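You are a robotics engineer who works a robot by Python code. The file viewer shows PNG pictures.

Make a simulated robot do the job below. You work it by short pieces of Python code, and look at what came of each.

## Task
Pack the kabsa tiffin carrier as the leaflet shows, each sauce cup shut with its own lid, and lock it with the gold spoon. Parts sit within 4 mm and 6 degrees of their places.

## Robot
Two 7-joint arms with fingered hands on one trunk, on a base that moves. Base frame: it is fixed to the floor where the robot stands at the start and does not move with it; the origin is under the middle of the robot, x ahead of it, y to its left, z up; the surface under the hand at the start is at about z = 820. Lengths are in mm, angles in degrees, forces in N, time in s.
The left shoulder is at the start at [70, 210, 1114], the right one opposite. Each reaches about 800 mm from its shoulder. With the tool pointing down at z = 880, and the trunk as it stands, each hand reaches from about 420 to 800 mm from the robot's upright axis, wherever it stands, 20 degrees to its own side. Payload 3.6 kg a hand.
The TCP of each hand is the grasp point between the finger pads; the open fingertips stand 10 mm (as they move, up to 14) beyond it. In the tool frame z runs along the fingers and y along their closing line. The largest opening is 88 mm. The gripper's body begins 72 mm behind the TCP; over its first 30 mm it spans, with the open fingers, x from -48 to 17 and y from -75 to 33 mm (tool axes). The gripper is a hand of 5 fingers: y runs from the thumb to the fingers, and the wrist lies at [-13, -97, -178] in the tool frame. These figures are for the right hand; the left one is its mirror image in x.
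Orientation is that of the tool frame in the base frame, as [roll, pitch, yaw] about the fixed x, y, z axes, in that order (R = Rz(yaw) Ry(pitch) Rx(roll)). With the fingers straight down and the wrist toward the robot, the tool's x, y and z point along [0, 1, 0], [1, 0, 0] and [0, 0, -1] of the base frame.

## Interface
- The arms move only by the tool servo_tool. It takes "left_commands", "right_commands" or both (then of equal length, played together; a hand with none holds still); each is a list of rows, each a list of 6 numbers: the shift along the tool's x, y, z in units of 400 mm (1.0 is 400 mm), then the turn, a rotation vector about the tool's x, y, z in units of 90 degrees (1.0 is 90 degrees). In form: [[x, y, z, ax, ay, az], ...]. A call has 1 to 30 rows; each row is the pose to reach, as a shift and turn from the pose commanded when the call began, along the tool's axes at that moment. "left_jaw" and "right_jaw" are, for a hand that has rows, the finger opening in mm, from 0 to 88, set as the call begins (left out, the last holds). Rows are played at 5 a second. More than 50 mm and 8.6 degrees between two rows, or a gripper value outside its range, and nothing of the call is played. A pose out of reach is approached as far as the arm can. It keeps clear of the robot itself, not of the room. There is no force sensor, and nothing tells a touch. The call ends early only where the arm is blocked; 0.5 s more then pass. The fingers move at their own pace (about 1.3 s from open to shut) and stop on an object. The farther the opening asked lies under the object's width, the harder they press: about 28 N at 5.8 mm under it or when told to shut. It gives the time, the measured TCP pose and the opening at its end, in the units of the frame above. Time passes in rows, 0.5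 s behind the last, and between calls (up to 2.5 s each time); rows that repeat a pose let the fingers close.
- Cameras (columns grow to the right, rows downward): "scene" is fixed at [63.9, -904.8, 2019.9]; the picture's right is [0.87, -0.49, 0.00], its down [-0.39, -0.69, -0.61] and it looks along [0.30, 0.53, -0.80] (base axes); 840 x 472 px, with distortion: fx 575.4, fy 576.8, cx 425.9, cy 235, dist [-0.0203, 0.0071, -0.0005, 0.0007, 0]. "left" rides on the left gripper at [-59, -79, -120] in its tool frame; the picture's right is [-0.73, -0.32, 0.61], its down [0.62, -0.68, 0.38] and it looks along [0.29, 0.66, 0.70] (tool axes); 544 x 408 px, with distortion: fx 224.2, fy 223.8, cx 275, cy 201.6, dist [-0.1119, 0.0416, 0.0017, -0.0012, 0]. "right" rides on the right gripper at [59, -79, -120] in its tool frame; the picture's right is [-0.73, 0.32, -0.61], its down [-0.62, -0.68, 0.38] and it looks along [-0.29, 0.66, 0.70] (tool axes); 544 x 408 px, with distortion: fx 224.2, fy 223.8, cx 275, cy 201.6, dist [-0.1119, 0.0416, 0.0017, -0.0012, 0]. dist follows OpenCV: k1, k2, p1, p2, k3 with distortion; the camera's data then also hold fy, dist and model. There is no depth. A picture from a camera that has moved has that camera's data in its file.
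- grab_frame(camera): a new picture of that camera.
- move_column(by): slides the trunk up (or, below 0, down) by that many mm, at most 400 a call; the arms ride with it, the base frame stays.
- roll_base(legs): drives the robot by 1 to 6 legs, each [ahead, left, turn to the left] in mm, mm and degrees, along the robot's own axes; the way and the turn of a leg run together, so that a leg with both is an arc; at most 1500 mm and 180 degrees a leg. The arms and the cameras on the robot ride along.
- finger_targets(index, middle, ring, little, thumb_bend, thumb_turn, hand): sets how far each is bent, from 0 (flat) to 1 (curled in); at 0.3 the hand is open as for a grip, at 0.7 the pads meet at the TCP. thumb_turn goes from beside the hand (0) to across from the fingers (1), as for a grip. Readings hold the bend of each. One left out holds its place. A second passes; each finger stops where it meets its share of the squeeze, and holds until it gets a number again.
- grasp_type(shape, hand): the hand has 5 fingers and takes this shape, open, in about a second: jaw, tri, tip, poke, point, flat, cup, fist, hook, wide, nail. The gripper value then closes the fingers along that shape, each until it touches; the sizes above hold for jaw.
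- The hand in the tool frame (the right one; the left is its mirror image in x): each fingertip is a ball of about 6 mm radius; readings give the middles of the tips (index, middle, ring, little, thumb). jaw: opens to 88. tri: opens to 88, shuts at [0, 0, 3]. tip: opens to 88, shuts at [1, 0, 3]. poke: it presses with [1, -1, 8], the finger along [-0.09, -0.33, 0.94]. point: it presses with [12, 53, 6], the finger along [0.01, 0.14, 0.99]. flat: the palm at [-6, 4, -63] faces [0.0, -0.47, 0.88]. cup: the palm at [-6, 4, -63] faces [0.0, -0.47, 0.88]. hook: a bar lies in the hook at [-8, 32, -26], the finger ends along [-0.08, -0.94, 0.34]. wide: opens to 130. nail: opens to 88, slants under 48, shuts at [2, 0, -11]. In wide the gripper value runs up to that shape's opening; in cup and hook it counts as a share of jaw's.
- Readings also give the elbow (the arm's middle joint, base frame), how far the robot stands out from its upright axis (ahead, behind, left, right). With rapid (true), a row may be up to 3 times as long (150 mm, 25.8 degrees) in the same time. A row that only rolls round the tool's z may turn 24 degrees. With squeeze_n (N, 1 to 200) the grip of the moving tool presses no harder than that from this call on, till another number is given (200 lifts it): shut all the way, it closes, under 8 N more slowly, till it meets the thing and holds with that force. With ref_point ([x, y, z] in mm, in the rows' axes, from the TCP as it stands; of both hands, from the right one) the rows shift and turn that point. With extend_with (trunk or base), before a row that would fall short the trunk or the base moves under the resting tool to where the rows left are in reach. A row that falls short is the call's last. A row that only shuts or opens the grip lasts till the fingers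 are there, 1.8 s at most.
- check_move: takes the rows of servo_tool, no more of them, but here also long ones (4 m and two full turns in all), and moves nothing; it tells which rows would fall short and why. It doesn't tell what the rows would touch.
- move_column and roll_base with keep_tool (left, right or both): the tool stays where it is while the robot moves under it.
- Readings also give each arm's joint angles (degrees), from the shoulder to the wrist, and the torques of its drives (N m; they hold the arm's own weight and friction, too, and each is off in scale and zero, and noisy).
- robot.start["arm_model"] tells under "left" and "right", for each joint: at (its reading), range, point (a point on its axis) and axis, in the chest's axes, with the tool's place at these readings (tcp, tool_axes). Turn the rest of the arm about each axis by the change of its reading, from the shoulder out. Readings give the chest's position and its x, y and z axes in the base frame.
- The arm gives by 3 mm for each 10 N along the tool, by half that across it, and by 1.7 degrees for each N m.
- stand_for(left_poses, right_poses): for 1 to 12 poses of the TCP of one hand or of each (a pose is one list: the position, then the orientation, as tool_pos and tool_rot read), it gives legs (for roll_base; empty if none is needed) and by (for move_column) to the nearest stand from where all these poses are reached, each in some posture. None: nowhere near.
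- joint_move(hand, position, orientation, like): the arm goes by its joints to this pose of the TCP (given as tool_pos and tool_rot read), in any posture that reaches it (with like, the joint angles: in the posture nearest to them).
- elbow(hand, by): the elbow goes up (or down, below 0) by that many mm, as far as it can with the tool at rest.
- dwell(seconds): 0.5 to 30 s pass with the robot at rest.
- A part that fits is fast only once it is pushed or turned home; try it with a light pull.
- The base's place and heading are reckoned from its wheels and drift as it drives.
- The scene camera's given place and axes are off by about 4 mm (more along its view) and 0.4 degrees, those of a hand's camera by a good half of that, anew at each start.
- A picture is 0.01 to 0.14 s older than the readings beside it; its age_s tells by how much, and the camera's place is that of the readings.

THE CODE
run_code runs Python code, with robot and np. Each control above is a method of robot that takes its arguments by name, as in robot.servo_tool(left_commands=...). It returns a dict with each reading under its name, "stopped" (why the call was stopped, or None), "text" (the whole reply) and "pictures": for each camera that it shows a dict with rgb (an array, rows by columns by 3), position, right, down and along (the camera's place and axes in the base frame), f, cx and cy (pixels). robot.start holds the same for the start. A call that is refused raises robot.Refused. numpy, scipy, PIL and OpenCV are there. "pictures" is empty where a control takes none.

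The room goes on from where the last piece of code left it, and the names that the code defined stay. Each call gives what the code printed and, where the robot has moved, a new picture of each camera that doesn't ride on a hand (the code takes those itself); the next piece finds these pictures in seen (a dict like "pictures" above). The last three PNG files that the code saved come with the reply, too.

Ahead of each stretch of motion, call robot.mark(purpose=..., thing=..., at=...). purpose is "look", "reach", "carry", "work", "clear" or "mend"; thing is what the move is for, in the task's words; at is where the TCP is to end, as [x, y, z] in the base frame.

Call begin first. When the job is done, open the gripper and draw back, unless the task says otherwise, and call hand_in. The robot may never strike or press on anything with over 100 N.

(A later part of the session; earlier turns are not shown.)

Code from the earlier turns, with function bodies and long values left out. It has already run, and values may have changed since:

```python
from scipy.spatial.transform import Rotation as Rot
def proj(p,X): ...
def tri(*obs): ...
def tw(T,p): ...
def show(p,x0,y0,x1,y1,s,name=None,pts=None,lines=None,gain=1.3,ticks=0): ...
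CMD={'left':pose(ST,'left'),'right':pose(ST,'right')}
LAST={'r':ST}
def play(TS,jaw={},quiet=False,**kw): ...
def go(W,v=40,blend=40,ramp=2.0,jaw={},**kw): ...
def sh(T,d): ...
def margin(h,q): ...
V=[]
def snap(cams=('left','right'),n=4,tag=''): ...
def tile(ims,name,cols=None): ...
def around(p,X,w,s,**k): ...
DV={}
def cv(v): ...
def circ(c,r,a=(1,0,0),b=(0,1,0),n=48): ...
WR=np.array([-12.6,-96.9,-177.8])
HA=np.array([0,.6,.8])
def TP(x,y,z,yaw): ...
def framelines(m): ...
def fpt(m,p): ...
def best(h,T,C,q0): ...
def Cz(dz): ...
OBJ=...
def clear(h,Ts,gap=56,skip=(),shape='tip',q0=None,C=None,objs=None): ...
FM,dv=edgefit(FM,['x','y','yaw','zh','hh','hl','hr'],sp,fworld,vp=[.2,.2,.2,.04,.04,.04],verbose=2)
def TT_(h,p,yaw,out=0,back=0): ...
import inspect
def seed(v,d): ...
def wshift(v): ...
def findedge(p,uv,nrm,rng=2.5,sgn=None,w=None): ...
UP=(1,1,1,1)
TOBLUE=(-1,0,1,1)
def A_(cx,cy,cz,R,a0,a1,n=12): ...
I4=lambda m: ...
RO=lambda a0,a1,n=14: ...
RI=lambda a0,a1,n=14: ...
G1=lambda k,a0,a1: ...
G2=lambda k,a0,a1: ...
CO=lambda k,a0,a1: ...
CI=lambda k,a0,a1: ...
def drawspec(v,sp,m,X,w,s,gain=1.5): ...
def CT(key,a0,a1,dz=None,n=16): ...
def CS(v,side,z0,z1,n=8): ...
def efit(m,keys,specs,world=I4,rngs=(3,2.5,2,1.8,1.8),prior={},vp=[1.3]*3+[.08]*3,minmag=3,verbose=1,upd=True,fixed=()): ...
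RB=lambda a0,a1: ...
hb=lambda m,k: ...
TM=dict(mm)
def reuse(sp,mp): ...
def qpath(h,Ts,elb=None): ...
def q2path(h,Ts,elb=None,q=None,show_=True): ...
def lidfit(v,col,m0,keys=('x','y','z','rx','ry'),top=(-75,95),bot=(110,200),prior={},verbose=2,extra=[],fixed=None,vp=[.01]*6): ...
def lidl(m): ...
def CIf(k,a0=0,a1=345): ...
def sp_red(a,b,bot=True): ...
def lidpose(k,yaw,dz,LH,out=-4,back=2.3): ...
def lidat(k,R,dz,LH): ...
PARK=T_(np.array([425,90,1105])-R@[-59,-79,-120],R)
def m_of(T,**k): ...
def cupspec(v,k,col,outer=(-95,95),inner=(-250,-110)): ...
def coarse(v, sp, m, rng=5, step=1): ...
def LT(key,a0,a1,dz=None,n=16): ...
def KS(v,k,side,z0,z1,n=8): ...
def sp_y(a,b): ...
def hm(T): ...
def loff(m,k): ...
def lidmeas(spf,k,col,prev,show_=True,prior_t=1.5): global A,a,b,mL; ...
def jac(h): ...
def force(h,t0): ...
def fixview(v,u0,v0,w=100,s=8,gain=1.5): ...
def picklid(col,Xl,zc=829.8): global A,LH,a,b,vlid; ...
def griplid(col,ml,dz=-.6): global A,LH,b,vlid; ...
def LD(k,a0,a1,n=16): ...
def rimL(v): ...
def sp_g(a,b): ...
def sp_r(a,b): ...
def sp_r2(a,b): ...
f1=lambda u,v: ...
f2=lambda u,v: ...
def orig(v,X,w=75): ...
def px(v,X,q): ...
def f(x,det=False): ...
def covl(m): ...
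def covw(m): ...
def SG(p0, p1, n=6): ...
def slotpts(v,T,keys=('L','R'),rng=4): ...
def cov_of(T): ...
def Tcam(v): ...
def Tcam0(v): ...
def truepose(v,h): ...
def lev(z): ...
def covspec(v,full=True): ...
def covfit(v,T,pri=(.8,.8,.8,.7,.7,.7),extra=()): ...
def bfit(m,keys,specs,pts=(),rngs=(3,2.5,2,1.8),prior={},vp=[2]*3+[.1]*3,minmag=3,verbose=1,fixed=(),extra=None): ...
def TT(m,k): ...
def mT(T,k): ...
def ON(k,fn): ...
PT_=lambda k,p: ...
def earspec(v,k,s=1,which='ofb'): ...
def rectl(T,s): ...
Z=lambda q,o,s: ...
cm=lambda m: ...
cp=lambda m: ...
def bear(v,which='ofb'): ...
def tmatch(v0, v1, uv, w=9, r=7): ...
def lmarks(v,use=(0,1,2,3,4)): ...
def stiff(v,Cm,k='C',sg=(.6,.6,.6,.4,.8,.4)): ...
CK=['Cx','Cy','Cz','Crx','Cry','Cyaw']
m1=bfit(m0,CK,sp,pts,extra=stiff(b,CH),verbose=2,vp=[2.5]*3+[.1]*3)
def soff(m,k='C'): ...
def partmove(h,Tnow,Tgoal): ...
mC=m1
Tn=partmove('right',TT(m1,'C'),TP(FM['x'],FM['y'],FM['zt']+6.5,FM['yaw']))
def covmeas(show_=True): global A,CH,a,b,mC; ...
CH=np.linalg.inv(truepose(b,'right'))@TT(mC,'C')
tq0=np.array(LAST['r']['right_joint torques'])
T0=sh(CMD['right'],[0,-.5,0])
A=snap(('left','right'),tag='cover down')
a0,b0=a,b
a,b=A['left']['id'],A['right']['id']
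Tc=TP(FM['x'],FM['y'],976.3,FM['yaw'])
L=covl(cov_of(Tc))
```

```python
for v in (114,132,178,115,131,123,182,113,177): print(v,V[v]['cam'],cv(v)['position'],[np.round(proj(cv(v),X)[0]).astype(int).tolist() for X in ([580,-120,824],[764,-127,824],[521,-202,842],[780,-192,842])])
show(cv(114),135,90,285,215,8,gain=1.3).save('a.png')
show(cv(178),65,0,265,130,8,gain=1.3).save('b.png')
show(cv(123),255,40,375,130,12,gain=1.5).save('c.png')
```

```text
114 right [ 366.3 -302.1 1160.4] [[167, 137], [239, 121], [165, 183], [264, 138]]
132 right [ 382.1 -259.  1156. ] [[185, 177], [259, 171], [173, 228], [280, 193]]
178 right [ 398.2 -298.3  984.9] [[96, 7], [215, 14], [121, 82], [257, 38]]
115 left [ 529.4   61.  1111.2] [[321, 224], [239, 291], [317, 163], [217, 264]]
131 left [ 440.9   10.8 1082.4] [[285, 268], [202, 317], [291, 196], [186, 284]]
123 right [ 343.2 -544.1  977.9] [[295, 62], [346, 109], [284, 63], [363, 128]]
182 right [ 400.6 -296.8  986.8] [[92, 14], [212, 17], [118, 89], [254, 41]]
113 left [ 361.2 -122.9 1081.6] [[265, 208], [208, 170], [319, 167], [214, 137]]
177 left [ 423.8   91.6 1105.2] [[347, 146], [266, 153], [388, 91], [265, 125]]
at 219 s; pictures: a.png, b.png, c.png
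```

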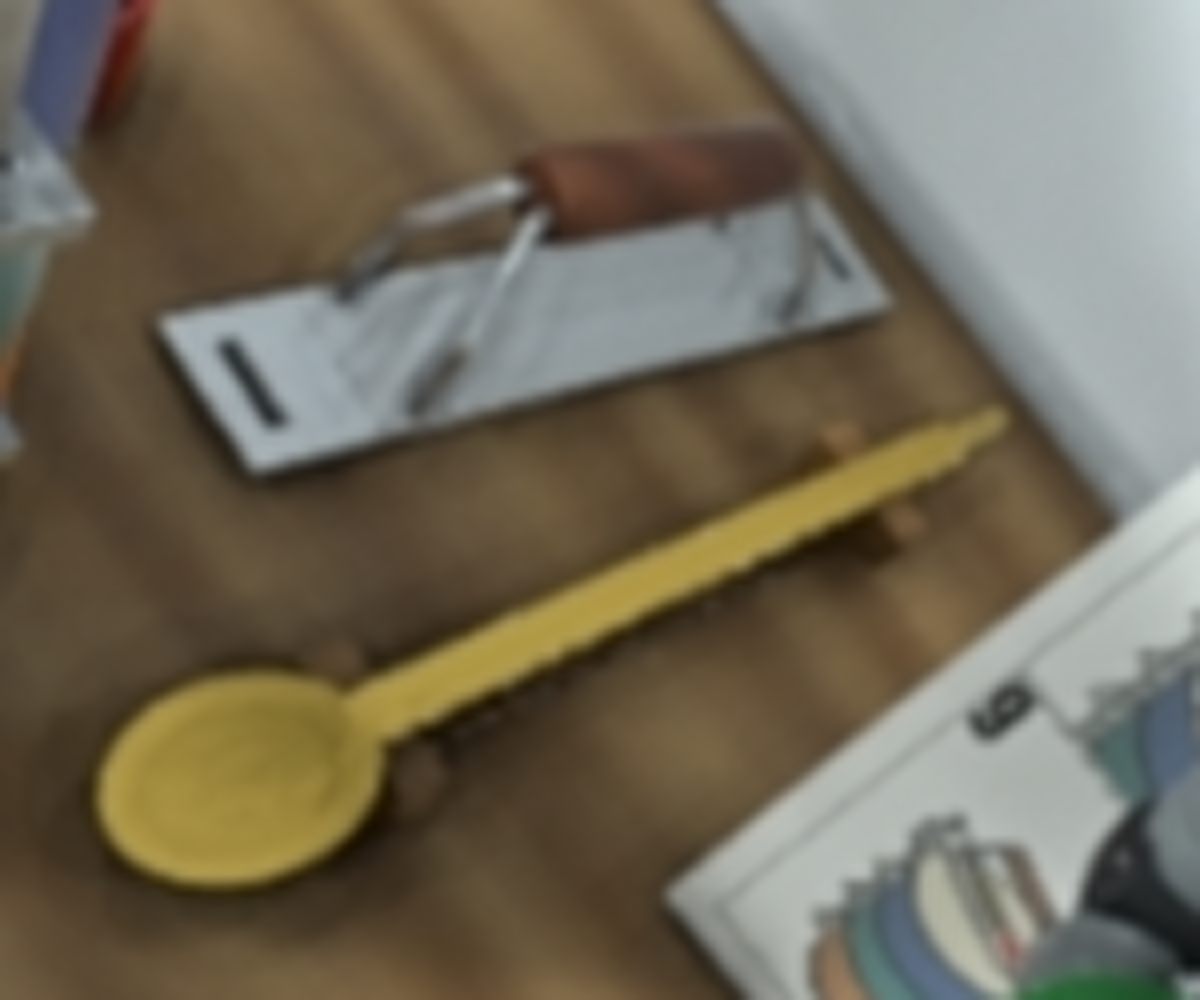

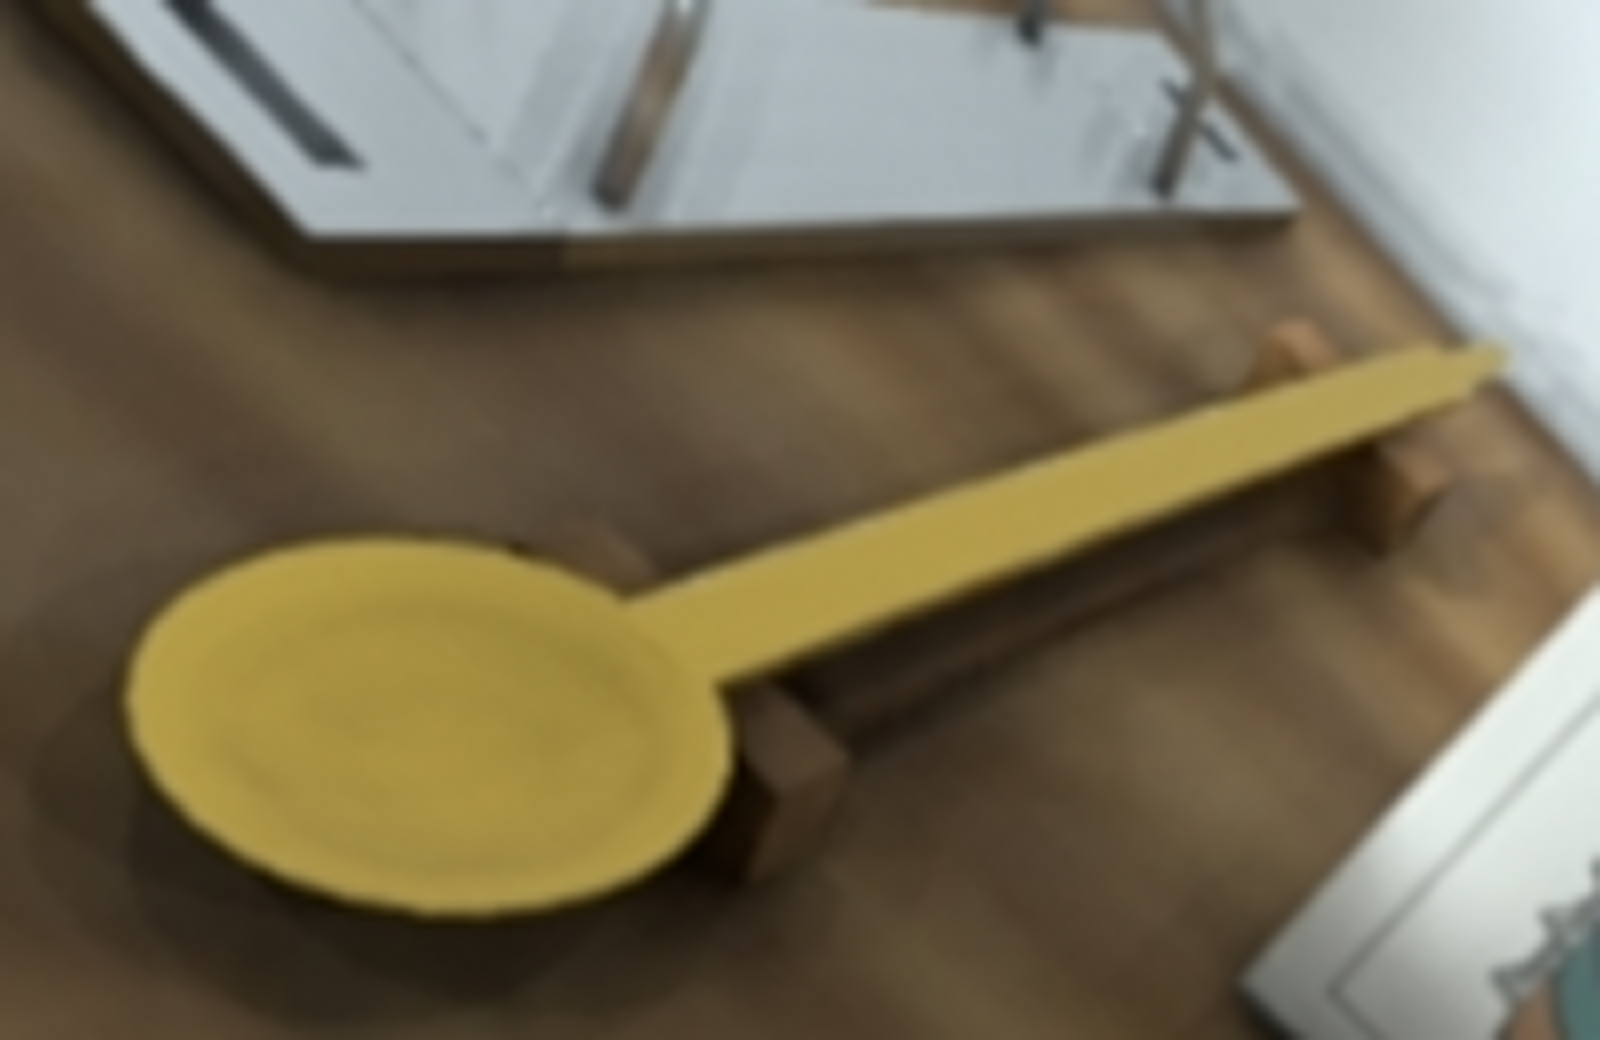

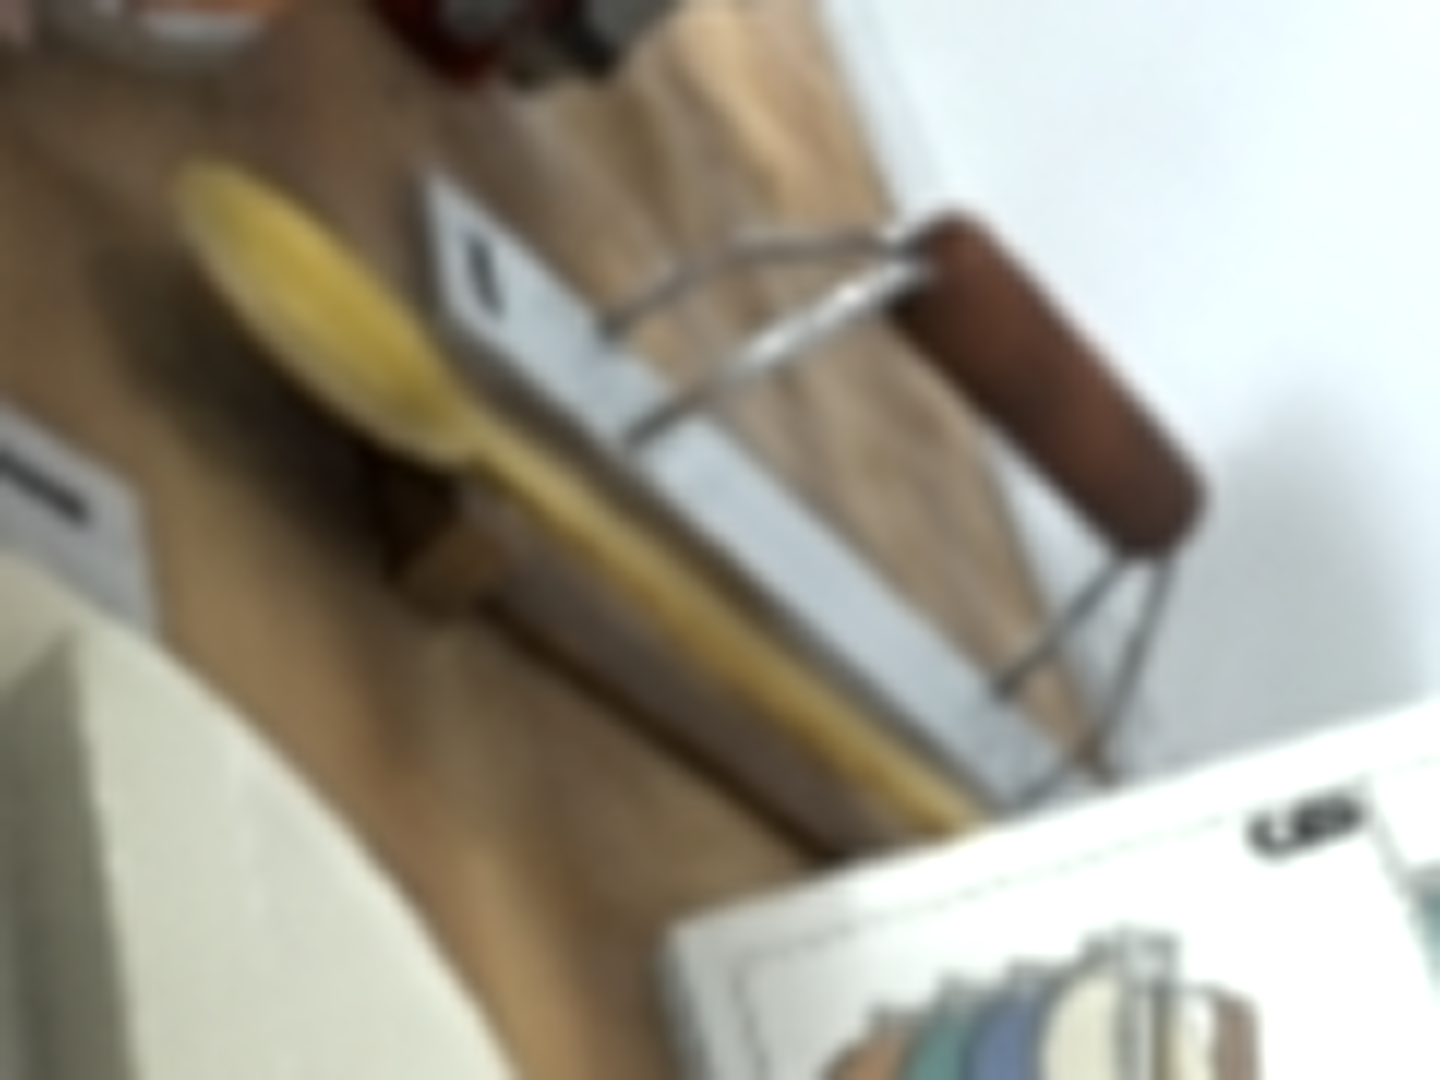

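```python
O={114:((135,90),8),178:((65,0),8),123:((255,40),12)}
def tr(**kw): 
    return tri(*[(cv(int(k[1:])),Z(q,*O[int(k[1:])])) for k,q in kw.items()])
H={'c n+':tr(v114=(160,320),v123=(432,175)),'c n-':tr(v114=(253,473),v178=(308,236),v123=(445,320)),'c f-':tr(v114=(893,303),v178=(1303,207)),'c f+':tr(v114=(815,195),v178=(1160,35)),
 'leg n+':tr(v114=(345,293),v123=(603,335)),'leg n-':tr(v114=(415,408),v178=(610,197),v123=(632,438)),'leg f-':tr(v114=(790,312),v178=(1163,187)),'leg f+':tr(v114=(722,225),v178=(1030,35),v123=(1003,688)),
 'grip n':tr(v114=(535,195),v123=(930,255)),'grip f':tr(v114=(795,160),v123=(1165,520)),
 'neck+':tr(v114=(347,688),v178=(625,602)),'neck-':tr(v114=(385,740),v178=(718,687),v123=(470,455)),'sh+':tr(v114=(935,422),v178=(1420,345)),'sh-':tr(v114=(965,462),v178=(1470,395)),'tip':tr(v114=(1005,417),v178=(1503,358)),
 'rest n':tr(v114=(420,770),v178=(790,745),v123=(465,540)),'rest f':tr(v114=(900,520),v178=(1415,465))}
for k,(X,e) in H.items(): print(k,X,e)
P_=np.array([X for X,e in H.values()])
show(cv(113),195,115,355,215,8,gain=1.3,pts=P_).save('a.png')
show(cv(177),235,95,375,185,9,gain=1.3,pts=P_).save('b.png')
show(cv(115),225,170,350,290,9,gain=1.3,pts=P_).save('c.png')
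```

```text
c n+ [ 570.2 -100.2  822.8] [0.8 0.8]
c n- [ 569.1 -138.9  821. ] [0.9 1.  0.8]
c f- [ 776.  -145.4  821.4] [0.4 0.4]
c f+ [ 773.1 -107.4  823.5] [1. 1.]
leg n+ [ 613.2 -104.2  823.2] [0.2 0.2]
leg n- [ 610.2 -138.   825.2] [0.4 0.4 0.4]
leg f- [ 737.2 -138.7  821. ] [0.1 0.1]
leg f+ [ 728.8 -111.4  826.2] [0.3 1.  0.7]
grip n [ 633.1 -121.7  874.7] [0.4 0.4]
grip f [ 709.4 -125.5  874.9] [2. 2.]
neck+ [ 550.1 -196.1  834.6] [0.1 0.1]
neck- [ 548.9 -209.3  836.2] [0.6 0.3 0.9]
sh+ [ 746.3 -188.2  833.8] [0.1 0.1]
sh- [ 744.9 -201.9  835.4] [0.7 0.7]
tip [ 774.2 -193.9  832.8] [0.1 0.1]
rest n [ 555.2 -215.6  829.7] [1.  1.6 2.1]
rest f [ 712.2 -209.8  833.5] [0.1 0.1]
at 219 s; pictures: a.png, b.png, c.png
```

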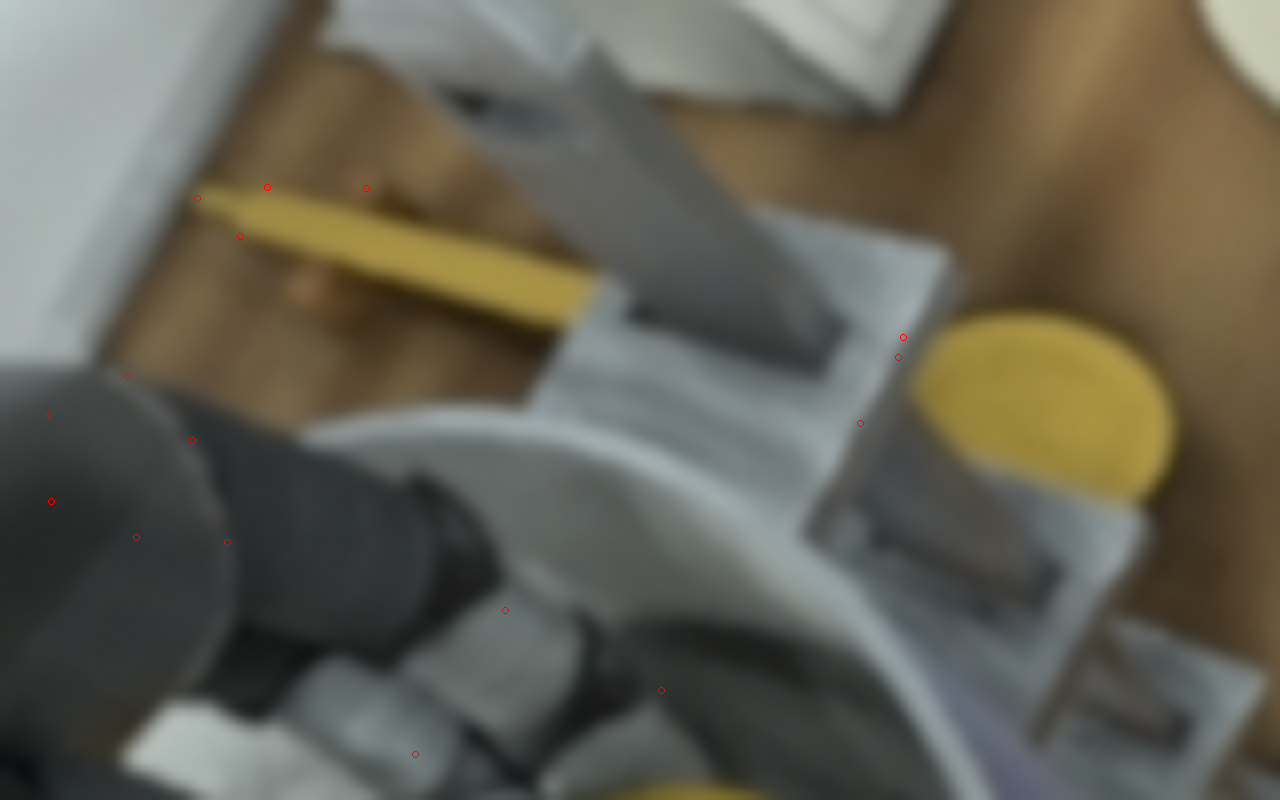

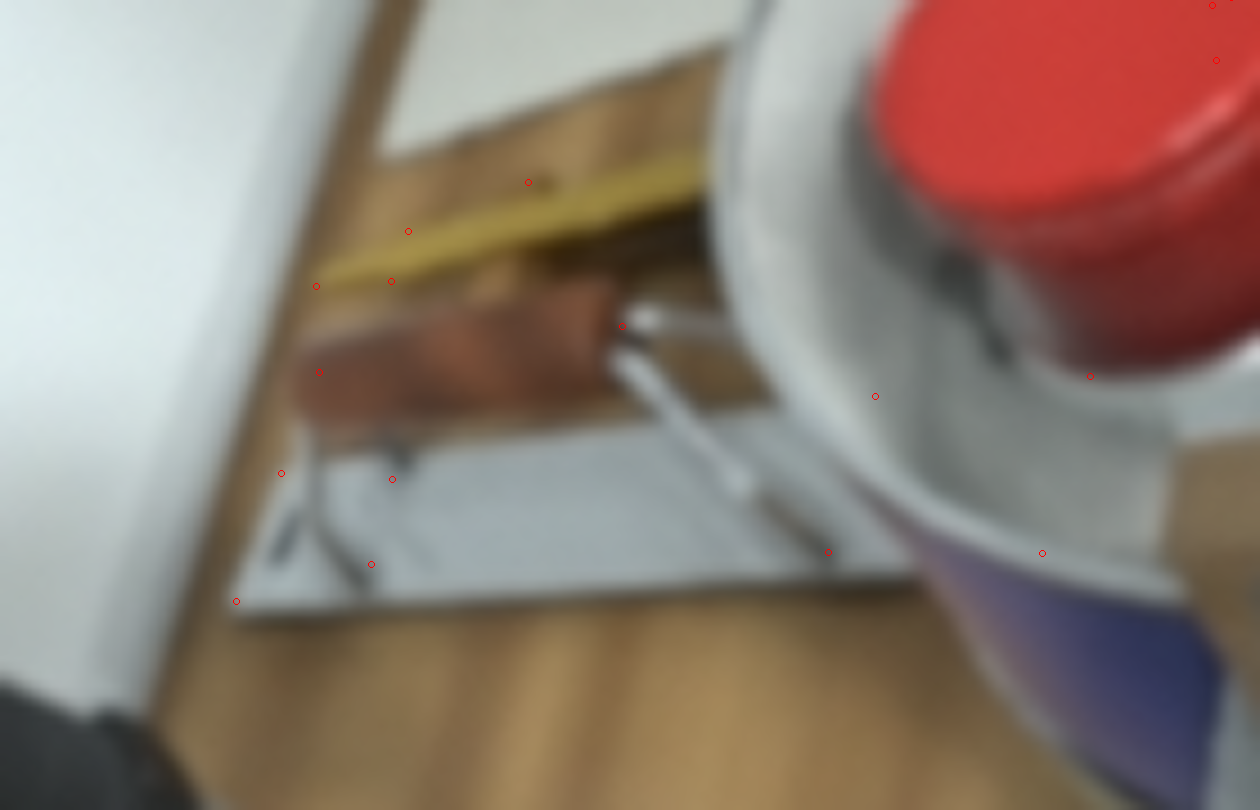

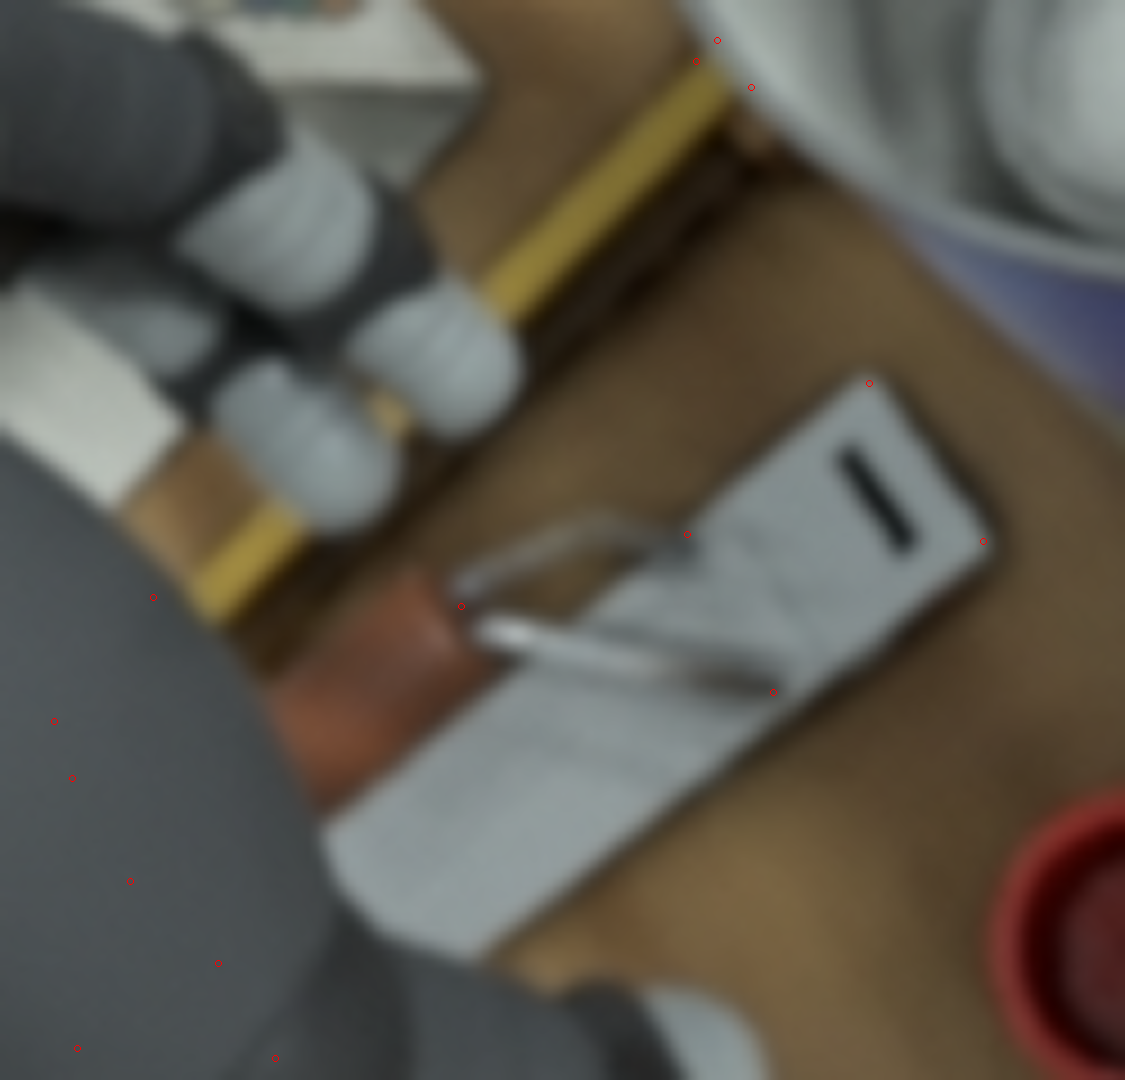

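```python
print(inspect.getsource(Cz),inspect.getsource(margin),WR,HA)
OBJ['cover']=np.r_[circ([461.8,-68.8,977],78,n=72),circ([461.8,-68.8,977],55,n=48),[fpt(FM,[x,y,990.5]) for x in (-11,11) for y in np.linspace(-50,50,11)]]
for k in ('red','green','yellow'): OBJ.pop(k,None)
def PS(T): return [float(v) for v in np.r_[T[:3,3],Rot.from_matrix(T[:3,:3]).as_euler('xyz',degrees=True)]]
def multi(h,T,dz):
    bst=None; rs=np.random.RandomState(0)
    for q0 in ([110,35,-110,100,60,-50,80.],[150,20,-140,90,40,-60,140.],[90,60,-90,70,140,-60,-100.],[150,30,-120,70,100,-60,-140.],[140,10,-140,90,-20,-60,160.]):
        q,e=best(h,T,Cz(dz),np.array(q0))
        if e<1 and (bst is None or margin(h,q)>bst[0]): bst=(margin(h,q),q)
    return 'X' if bst is None else f'm{bst[0]:.0f} {np.round(bst[1]).astype(int).tolist()}'
bowl=np.array([523.3,-203.7,836.5]); shaft=np.array([575,-201.7,836.5])
for nm,pos,yaw,out in (('bowl',bowl,-88,0),('bowl',bowl,-88,-20),('bowl',bowl,-108,-10),('bowl',bowl,92,0),('bowl',bowl,62,0),('shaft',shaft,-88,0),('shaft',shaft,-88,-8),('shaft',shaft,92,0)):
    T=TT_('right',pos,yaw,out); print(nm,yaw,out,[multi('right',T,dz) for dz in (45,160)],end=' '); clear('right',[T],gap=54 if nm=='bowl' else 26,shape='tri')
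for yaw in (152,182):
    for y in (-440,-205):
        T=TT_('right',[470,y,1004],yaw); print(yaw,y,[multi('right',T,dz) for dz in (45,160,260,340)])
print(robot.stand_for(right_poses=[PS(TT_('right',[470,y,1004],182)) for y in (-440,-320,-205)])['text'][:300])
print(robot.stand_for(right_poses=[PS(TT_('right',[470,y,1004],152)) for y in (-440,-320,-205)])['text'][:300])
```

```text
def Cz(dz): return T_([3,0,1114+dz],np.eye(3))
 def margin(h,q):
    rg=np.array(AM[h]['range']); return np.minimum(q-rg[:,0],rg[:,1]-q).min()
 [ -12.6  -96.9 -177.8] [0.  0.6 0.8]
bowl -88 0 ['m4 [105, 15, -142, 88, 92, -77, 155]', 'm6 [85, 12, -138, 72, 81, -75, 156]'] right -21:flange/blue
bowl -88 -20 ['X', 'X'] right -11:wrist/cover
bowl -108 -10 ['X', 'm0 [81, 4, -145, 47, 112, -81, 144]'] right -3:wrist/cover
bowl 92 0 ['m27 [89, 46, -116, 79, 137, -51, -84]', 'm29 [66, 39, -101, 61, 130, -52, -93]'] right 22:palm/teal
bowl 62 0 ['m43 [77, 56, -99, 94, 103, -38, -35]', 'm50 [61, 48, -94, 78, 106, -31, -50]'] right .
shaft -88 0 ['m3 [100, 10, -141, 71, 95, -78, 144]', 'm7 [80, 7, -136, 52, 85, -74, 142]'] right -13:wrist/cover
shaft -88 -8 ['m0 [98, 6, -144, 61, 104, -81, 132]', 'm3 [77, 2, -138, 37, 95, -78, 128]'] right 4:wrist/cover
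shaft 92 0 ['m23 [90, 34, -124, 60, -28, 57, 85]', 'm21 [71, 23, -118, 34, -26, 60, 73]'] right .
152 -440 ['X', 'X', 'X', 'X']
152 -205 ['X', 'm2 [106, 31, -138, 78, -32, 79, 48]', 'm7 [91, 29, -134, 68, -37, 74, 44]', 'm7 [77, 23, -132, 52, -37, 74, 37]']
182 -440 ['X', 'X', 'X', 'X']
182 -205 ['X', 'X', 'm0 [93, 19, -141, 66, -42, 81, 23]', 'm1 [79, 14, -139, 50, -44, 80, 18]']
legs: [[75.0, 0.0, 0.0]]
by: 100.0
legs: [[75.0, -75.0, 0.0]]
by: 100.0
at 219 s; pictures: scene
```

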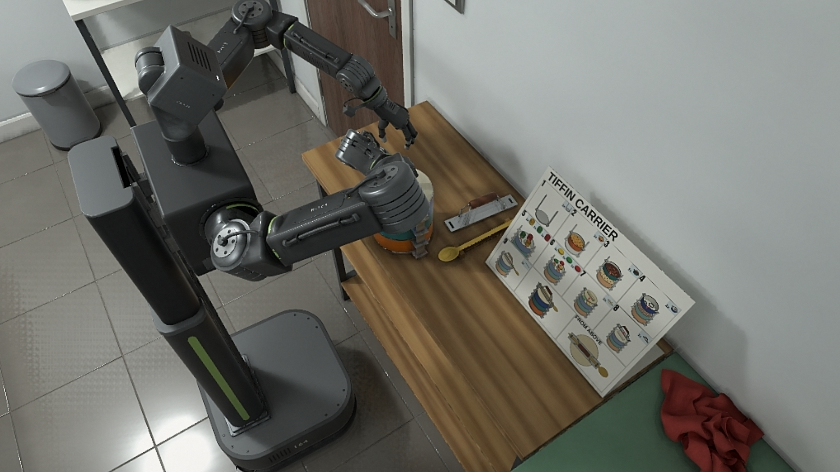

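```python
import inspect
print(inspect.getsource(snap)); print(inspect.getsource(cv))
print(H)
print(FM); print(PARK)
print(LAST['r']['text'])
ids=snap(['scene','left','right'],3,'pre_handle'); print(ids)
```

```text
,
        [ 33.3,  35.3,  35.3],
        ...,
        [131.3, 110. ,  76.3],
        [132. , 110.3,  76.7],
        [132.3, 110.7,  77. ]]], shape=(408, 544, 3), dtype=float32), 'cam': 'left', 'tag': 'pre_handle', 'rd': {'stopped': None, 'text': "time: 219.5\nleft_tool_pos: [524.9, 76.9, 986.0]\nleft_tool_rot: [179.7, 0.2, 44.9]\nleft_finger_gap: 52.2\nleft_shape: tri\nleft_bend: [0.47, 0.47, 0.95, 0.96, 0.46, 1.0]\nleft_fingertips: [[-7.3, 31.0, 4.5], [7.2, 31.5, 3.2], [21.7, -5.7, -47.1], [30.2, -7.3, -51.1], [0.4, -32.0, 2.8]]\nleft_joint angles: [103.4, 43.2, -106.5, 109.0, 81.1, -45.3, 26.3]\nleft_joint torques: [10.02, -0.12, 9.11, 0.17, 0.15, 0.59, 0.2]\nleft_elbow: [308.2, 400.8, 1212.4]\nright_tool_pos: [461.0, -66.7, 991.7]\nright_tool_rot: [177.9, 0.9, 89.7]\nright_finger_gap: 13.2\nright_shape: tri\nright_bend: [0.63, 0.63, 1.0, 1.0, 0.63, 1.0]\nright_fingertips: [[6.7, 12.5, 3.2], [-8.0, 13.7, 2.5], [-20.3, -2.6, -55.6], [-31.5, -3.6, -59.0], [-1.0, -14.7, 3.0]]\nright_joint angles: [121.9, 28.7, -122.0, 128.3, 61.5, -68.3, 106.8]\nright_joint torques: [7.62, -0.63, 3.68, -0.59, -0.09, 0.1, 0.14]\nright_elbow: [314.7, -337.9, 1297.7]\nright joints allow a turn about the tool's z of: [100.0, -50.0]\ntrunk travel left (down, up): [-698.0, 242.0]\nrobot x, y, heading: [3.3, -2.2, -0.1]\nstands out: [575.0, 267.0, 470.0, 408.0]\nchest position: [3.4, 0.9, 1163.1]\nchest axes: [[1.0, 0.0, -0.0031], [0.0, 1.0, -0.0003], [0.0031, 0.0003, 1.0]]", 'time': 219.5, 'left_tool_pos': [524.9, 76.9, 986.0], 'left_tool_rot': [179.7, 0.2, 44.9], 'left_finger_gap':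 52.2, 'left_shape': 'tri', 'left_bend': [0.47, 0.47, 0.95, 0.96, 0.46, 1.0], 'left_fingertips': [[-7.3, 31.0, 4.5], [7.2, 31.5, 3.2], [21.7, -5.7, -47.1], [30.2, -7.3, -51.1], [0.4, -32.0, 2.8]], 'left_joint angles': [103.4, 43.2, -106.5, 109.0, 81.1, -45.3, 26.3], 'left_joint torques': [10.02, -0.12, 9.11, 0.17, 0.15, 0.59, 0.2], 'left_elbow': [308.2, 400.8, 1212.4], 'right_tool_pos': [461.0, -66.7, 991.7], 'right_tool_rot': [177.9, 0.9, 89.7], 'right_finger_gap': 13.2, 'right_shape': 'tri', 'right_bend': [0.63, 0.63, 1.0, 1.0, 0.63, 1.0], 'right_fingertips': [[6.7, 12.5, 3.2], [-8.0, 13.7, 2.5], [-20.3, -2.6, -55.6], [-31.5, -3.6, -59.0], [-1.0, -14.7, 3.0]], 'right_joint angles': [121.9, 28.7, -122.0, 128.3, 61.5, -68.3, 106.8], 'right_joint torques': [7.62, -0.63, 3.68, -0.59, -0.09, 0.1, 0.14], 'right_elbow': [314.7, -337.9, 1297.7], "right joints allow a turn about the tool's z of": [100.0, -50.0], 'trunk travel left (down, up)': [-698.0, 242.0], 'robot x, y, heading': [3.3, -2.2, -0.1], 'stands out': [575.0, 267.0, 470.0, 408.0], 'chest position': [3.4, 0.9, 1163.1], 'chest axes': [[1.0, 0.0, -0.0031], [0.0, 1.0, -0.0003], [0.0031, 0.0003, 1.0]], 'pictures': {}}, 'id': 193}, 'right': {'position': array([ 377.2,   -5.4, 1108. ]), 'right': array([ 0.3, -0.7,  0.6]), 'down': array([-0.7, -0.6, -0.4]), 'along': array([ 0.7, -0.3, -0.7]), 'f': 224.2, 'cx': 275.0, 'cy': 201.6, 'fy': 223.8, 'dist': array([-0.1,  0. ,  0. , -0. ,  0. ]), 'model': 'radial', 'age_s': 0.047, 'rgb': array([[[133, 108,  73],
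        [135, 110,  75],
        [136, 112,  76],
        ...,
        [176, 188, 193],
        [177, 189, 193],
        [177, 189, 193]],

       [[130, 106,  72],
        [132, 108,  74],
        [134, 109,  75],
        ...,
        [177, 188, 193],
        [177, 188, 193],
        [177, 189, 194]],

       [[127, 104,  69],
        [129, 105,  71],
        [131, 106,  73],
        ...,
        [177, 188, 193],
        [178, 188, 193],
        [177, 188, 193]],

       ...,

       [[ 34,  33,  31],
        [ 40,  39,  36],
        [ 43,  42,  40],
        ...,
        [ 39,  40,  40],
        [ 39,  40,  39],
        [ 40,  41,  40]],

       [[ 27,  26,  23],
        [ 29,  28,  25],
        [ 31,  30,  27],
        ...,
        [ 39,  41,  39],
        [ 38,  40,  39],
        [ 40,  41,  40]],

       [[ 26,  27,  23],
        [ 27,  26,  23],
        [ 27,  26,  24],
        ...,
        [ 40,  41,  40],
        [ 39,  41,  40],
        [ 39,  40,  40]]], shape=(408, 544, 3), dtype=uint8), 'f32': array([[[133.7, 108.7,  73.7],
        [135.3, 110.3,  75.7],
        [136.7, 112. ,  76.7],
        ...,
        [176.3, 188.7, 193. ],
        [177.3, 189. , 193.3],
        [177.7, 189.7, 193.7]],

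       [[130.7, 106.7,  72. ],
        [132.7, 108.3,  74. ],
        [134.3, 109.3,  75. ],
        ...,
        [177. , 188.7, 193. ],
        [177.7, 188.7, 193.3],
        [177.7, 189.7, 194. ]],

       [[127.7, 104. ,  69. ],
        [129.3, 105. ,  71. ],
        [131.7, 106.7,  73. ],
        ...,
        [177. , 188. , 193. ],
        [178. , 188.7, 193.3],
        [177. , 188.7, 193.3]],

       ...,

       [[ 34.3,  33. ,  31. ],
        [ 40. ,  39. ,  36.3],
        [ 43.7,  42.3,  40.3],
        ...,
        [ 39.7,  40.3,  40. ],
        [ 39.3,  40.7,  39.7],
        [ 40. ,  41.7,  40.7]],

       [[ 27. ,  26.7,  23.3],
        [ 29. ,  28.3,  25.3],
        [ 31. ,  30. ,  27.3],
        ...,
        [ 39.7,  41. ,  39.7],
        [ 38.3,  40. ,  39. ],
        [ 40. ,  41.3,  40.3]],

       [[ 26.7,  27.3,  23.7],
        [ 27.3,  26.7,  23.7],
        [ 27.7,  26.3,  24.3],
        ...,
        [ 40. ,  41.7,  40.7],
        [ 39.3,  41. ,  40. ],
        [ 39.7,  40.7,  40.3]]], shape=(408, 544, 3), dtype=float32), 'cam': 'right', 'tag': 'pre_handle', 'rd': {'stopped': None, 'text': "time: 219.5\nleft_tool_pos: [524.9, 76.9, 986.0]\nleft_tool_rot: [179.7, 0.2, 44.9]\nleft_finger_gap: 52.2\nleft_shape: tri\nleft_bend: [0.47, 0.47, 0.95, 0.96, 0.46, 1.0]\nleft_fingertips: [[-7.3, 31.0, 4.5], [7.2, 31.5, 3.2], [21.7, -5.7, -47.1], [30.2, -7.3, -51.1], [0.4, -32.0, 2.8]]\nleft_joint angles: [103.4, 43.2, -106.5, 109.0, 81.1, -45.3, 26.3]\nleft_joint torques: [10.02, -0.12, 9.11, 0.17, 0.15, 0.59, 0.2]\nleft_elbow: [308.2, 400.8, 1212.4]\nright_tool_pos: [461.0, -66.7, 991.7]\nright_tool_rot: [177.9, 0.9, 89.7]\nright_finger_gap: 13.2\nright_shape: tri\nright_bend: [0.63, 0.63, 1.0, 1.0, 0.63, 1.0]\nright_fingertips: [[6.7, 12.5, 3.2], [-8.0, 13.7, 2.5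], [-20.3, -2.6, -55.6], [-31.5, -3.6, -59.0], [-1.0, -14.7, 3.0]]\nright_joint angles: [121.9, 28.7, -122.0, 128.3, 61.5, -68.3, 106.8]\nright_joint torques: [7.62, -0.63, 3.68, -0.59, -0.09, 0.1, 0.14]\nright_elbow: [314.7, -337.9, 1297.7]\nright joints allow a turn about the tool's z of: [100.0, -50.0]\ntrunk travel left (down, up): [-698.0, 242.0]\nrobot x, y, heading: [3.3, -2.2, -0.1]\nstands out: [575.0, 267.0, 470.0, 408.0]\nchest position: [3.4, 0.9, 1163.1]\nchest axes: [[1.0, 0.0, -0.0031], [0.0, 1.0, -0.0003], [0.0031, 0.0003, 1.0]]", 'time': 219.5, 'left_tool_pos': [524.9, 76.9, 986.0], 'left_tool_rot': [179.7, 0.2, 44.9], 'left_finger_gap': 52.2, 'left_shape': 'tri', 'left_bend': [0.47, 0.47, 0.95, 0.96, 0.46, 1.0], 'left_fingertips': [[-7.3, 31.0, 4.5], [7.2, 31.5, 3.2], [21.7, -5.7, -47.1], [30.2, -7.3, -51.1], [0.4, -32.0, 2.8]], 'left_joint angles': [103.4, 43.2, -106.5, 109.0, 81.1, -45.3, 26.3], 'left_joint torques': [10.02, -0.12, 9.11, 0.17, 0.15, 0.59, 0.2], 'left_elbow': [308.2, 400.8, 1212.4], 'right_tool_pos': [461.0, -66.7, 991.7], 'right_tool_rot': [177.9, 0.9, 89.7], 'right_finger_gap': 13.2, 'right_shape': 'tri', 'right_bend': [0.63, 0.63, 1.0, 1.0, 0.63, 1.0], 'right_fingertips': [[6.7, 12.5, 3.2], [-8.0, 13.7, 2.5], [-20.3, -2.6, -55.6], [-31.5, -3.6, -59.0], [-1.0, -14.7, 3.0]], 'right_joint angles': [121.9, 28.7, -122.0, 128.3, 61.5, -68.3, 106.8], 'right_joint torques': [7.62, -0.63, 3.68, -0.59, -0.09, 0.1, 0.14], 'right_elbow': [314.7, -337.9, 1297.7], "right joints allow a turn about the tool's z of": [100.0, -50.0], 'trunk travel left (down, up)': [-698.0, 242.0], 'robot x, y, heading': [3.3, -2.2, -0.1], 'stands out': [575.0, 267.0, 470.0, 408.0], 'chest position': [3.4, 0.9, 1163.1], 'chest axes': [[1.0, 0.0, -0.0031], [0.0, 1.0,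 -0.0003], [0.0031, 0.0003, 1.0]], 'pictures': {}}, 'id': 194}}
at 219 s; pictures: none, as the robot has not moved
```

```python
print({k:np.round(v,1).tolist() for k,v in H.items()}); print({k:round(float(v),2) for k,v in FM.items()})
print([ (k,V[k]['cam'],V[k]['tag']) for k in sorted(V) if k>=170])
show(cv(192),300,60,700,400,3,'s.png',gain=1.2)
show(cv(193),0,0,544,408,2,'l.png',gain=1.2)
show(cv(194),0,0,544,408,2,'r.png',gain=1.2);
```

```text
Traceback (most recent call last):
  File "code163", line 1, in <module>
    print({k:np.round(v,1).tolist() for k,v in H.items()}); print({k:round(float(v),2) for k,v in FM.items()})
             ~~~~~~~~^^^^^
ValueError: setting an array element with a sequence. The requested array has an inhomogeneous shape after 1 dimensions. The detected shape was (2,) + inhomogeneous part.
at 219 s; pictures: none, as the robot has not moved
```

```python
for k,v in H.items(): print(k,np.round(v[0],1),np.round(v[1],1))
print({k:round(float(v),2) for k,v in FM.items()})
print([ (k,V[k]['cam'],V[k]['tag']) for k in sorted(V) if k>=170])
show(cv(192),300,60,700,400,3,'s.png',gain=1.2)
show(cv(193),0,0,544,408,2,'l.png',gain=1.2)
show(cv(194),0,0,544,408,2,'r.png',gain=1.2);
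```

```text
c n+ [ 570.2 -100.2  822.8] [0.8 0.8]
c n- [ 569.1 -138.9  821. ] [0.9 1.  0.8]
c f- [ 776.  -145.4  821.4] [0.4 0.4]
c f+ [ 773.1 -107.4  823.5] [1. 1.]
leg n+ [ 613.2 -104.2  823.2] [0.2 0.2]
leg n- [ 610.2 -138.   825.2] [0.4 0.4 0.4]
leg f- [ 737.2 -138.7  821. ] [0.1 0.1]
leg f+ [ 728.8 -111.4  826.2] [0.3 1.  0.7]
grip n [ 633.1 -121.7  874.7] [0.4 0.4]
grip f [ 709.4 -125.5  874.9] [2. 2.]
neck+ [ 550.1 -196.1  834.6] [0.1 0.1]
neck- [ 548.9 -209.3  836.2] [0.6 0.3 0.9]
sh+ [ 746.3 -188.2  833.8] [0.1 0.1]
sh- [ 744.9 -201.9  835.4] [0.7 0.7]
tip [ 774.2 -193.9  832.8] [0.1 0.1]
rest n [ 555.2 -215.6  829.7] [1.  1.6 2.1]
rest f [ 712.2 -209.8  833.5] [0.1 0.1]
{'x': 461.76, 'y': -68.84, 'yaw': 1.67, 'zb': 826.9, 'R': 77.87, 'fo': 100.24, 'fw': 17.62, 'zf': 826.08, 'd': 92.77, 't': 1.77, 'wl': 7.76, 'wr': 10.69, 'zt': 1017.76, 'ch': 3.3, 'chh': 8.0, 'zh': 1001.45, 'hl': 4.0, 'hr': 7.0, 'hh': 2.87, 'fh': 0.0}
Traceback (most recent call last):
  File "code164", line 3, in <module>
    print([ (k,V[k]['cam'],V[k]['tag']) for k in sorted(V) if k>=170])
                                                 ~~~~~~^^^
TypeError: '<' not supported between instances of 'dict' and 'dict'
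at 219 s; pictures: none, as the robot has not moved
```

```python
print([ (k,V[k]['cam'],V[k]['tag']) for k in range(len(V)) if k>=170 or k<24])
show(cv(192),300,60,700,400,3,'s.png',gain=1.2)
show(cv(193),0,0,544,408,2,'l.png',gain=1.2)
show(cv(194),0,0,544,408,2,'r.png',gain=1.2);
```

```text
[(0, 'scene', 'start'), (1, 'left', 'start'), (2, 'right', 'start'), (3, 'left', 'pre1'), (4, 'right', 'pre1'), (5, 'scene', 'pre1'), (6, 'left', 'pre2'), (7, 'right', 'pre2'), (8, 'scene', 'pre2'), (9, 'left', 'at ears'), (10, 'right', 'at ears'), (11, 'left', 'gripped'), (12, 'right', 'gripped'), (13, 'left', 'lifted'), (14, 'right', 'lifted'), (15, 'left', 'over1'), (16, 'right', 'over1'), (17, 'scene', 'over1'), (18, 'left', 'over2'), (19, 'right', 'over2'), (20, 'left', 'thread'), (21, 'right', 'thread'), (22, 'left', 'down1'), (23, 'right', 'down1'), (170, 'left', 'red lid'), (171, 'right', 'red lid'), (172, 'left', 'red lid'), (173, 'right', 'red lid'), (174, 'left', 'rlid pull'), (175, 'right', 'rlid pull'), (176, 'left', 'rlid down'), (177, 'left', 'over cover'), (178, 'right', 'over cover'), (179, 'scene', 'over cover'), (180, 'right', 'at cover'), (181, 'right', 'grip cover'), (182, 'right', 'lift cover'), (183, 'left', 'cover over'), (184, 'right', 'cover over'), (185, 'scene', 'cover over'), (186, 'left', 'cover'), (187, 'right', 'cover'), (188, 'left', 'cover'), (189, 'right', 'cover'), (190, 'left', 'cover down'), (191, 'right', 'cover down'), (192, 'scene', 'pre_handle'), (193, 'left', 'pre_handle'), (194, 'right', 'pre_handle')]
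at 219 s; pictures: s.png, l.png, r.png
```

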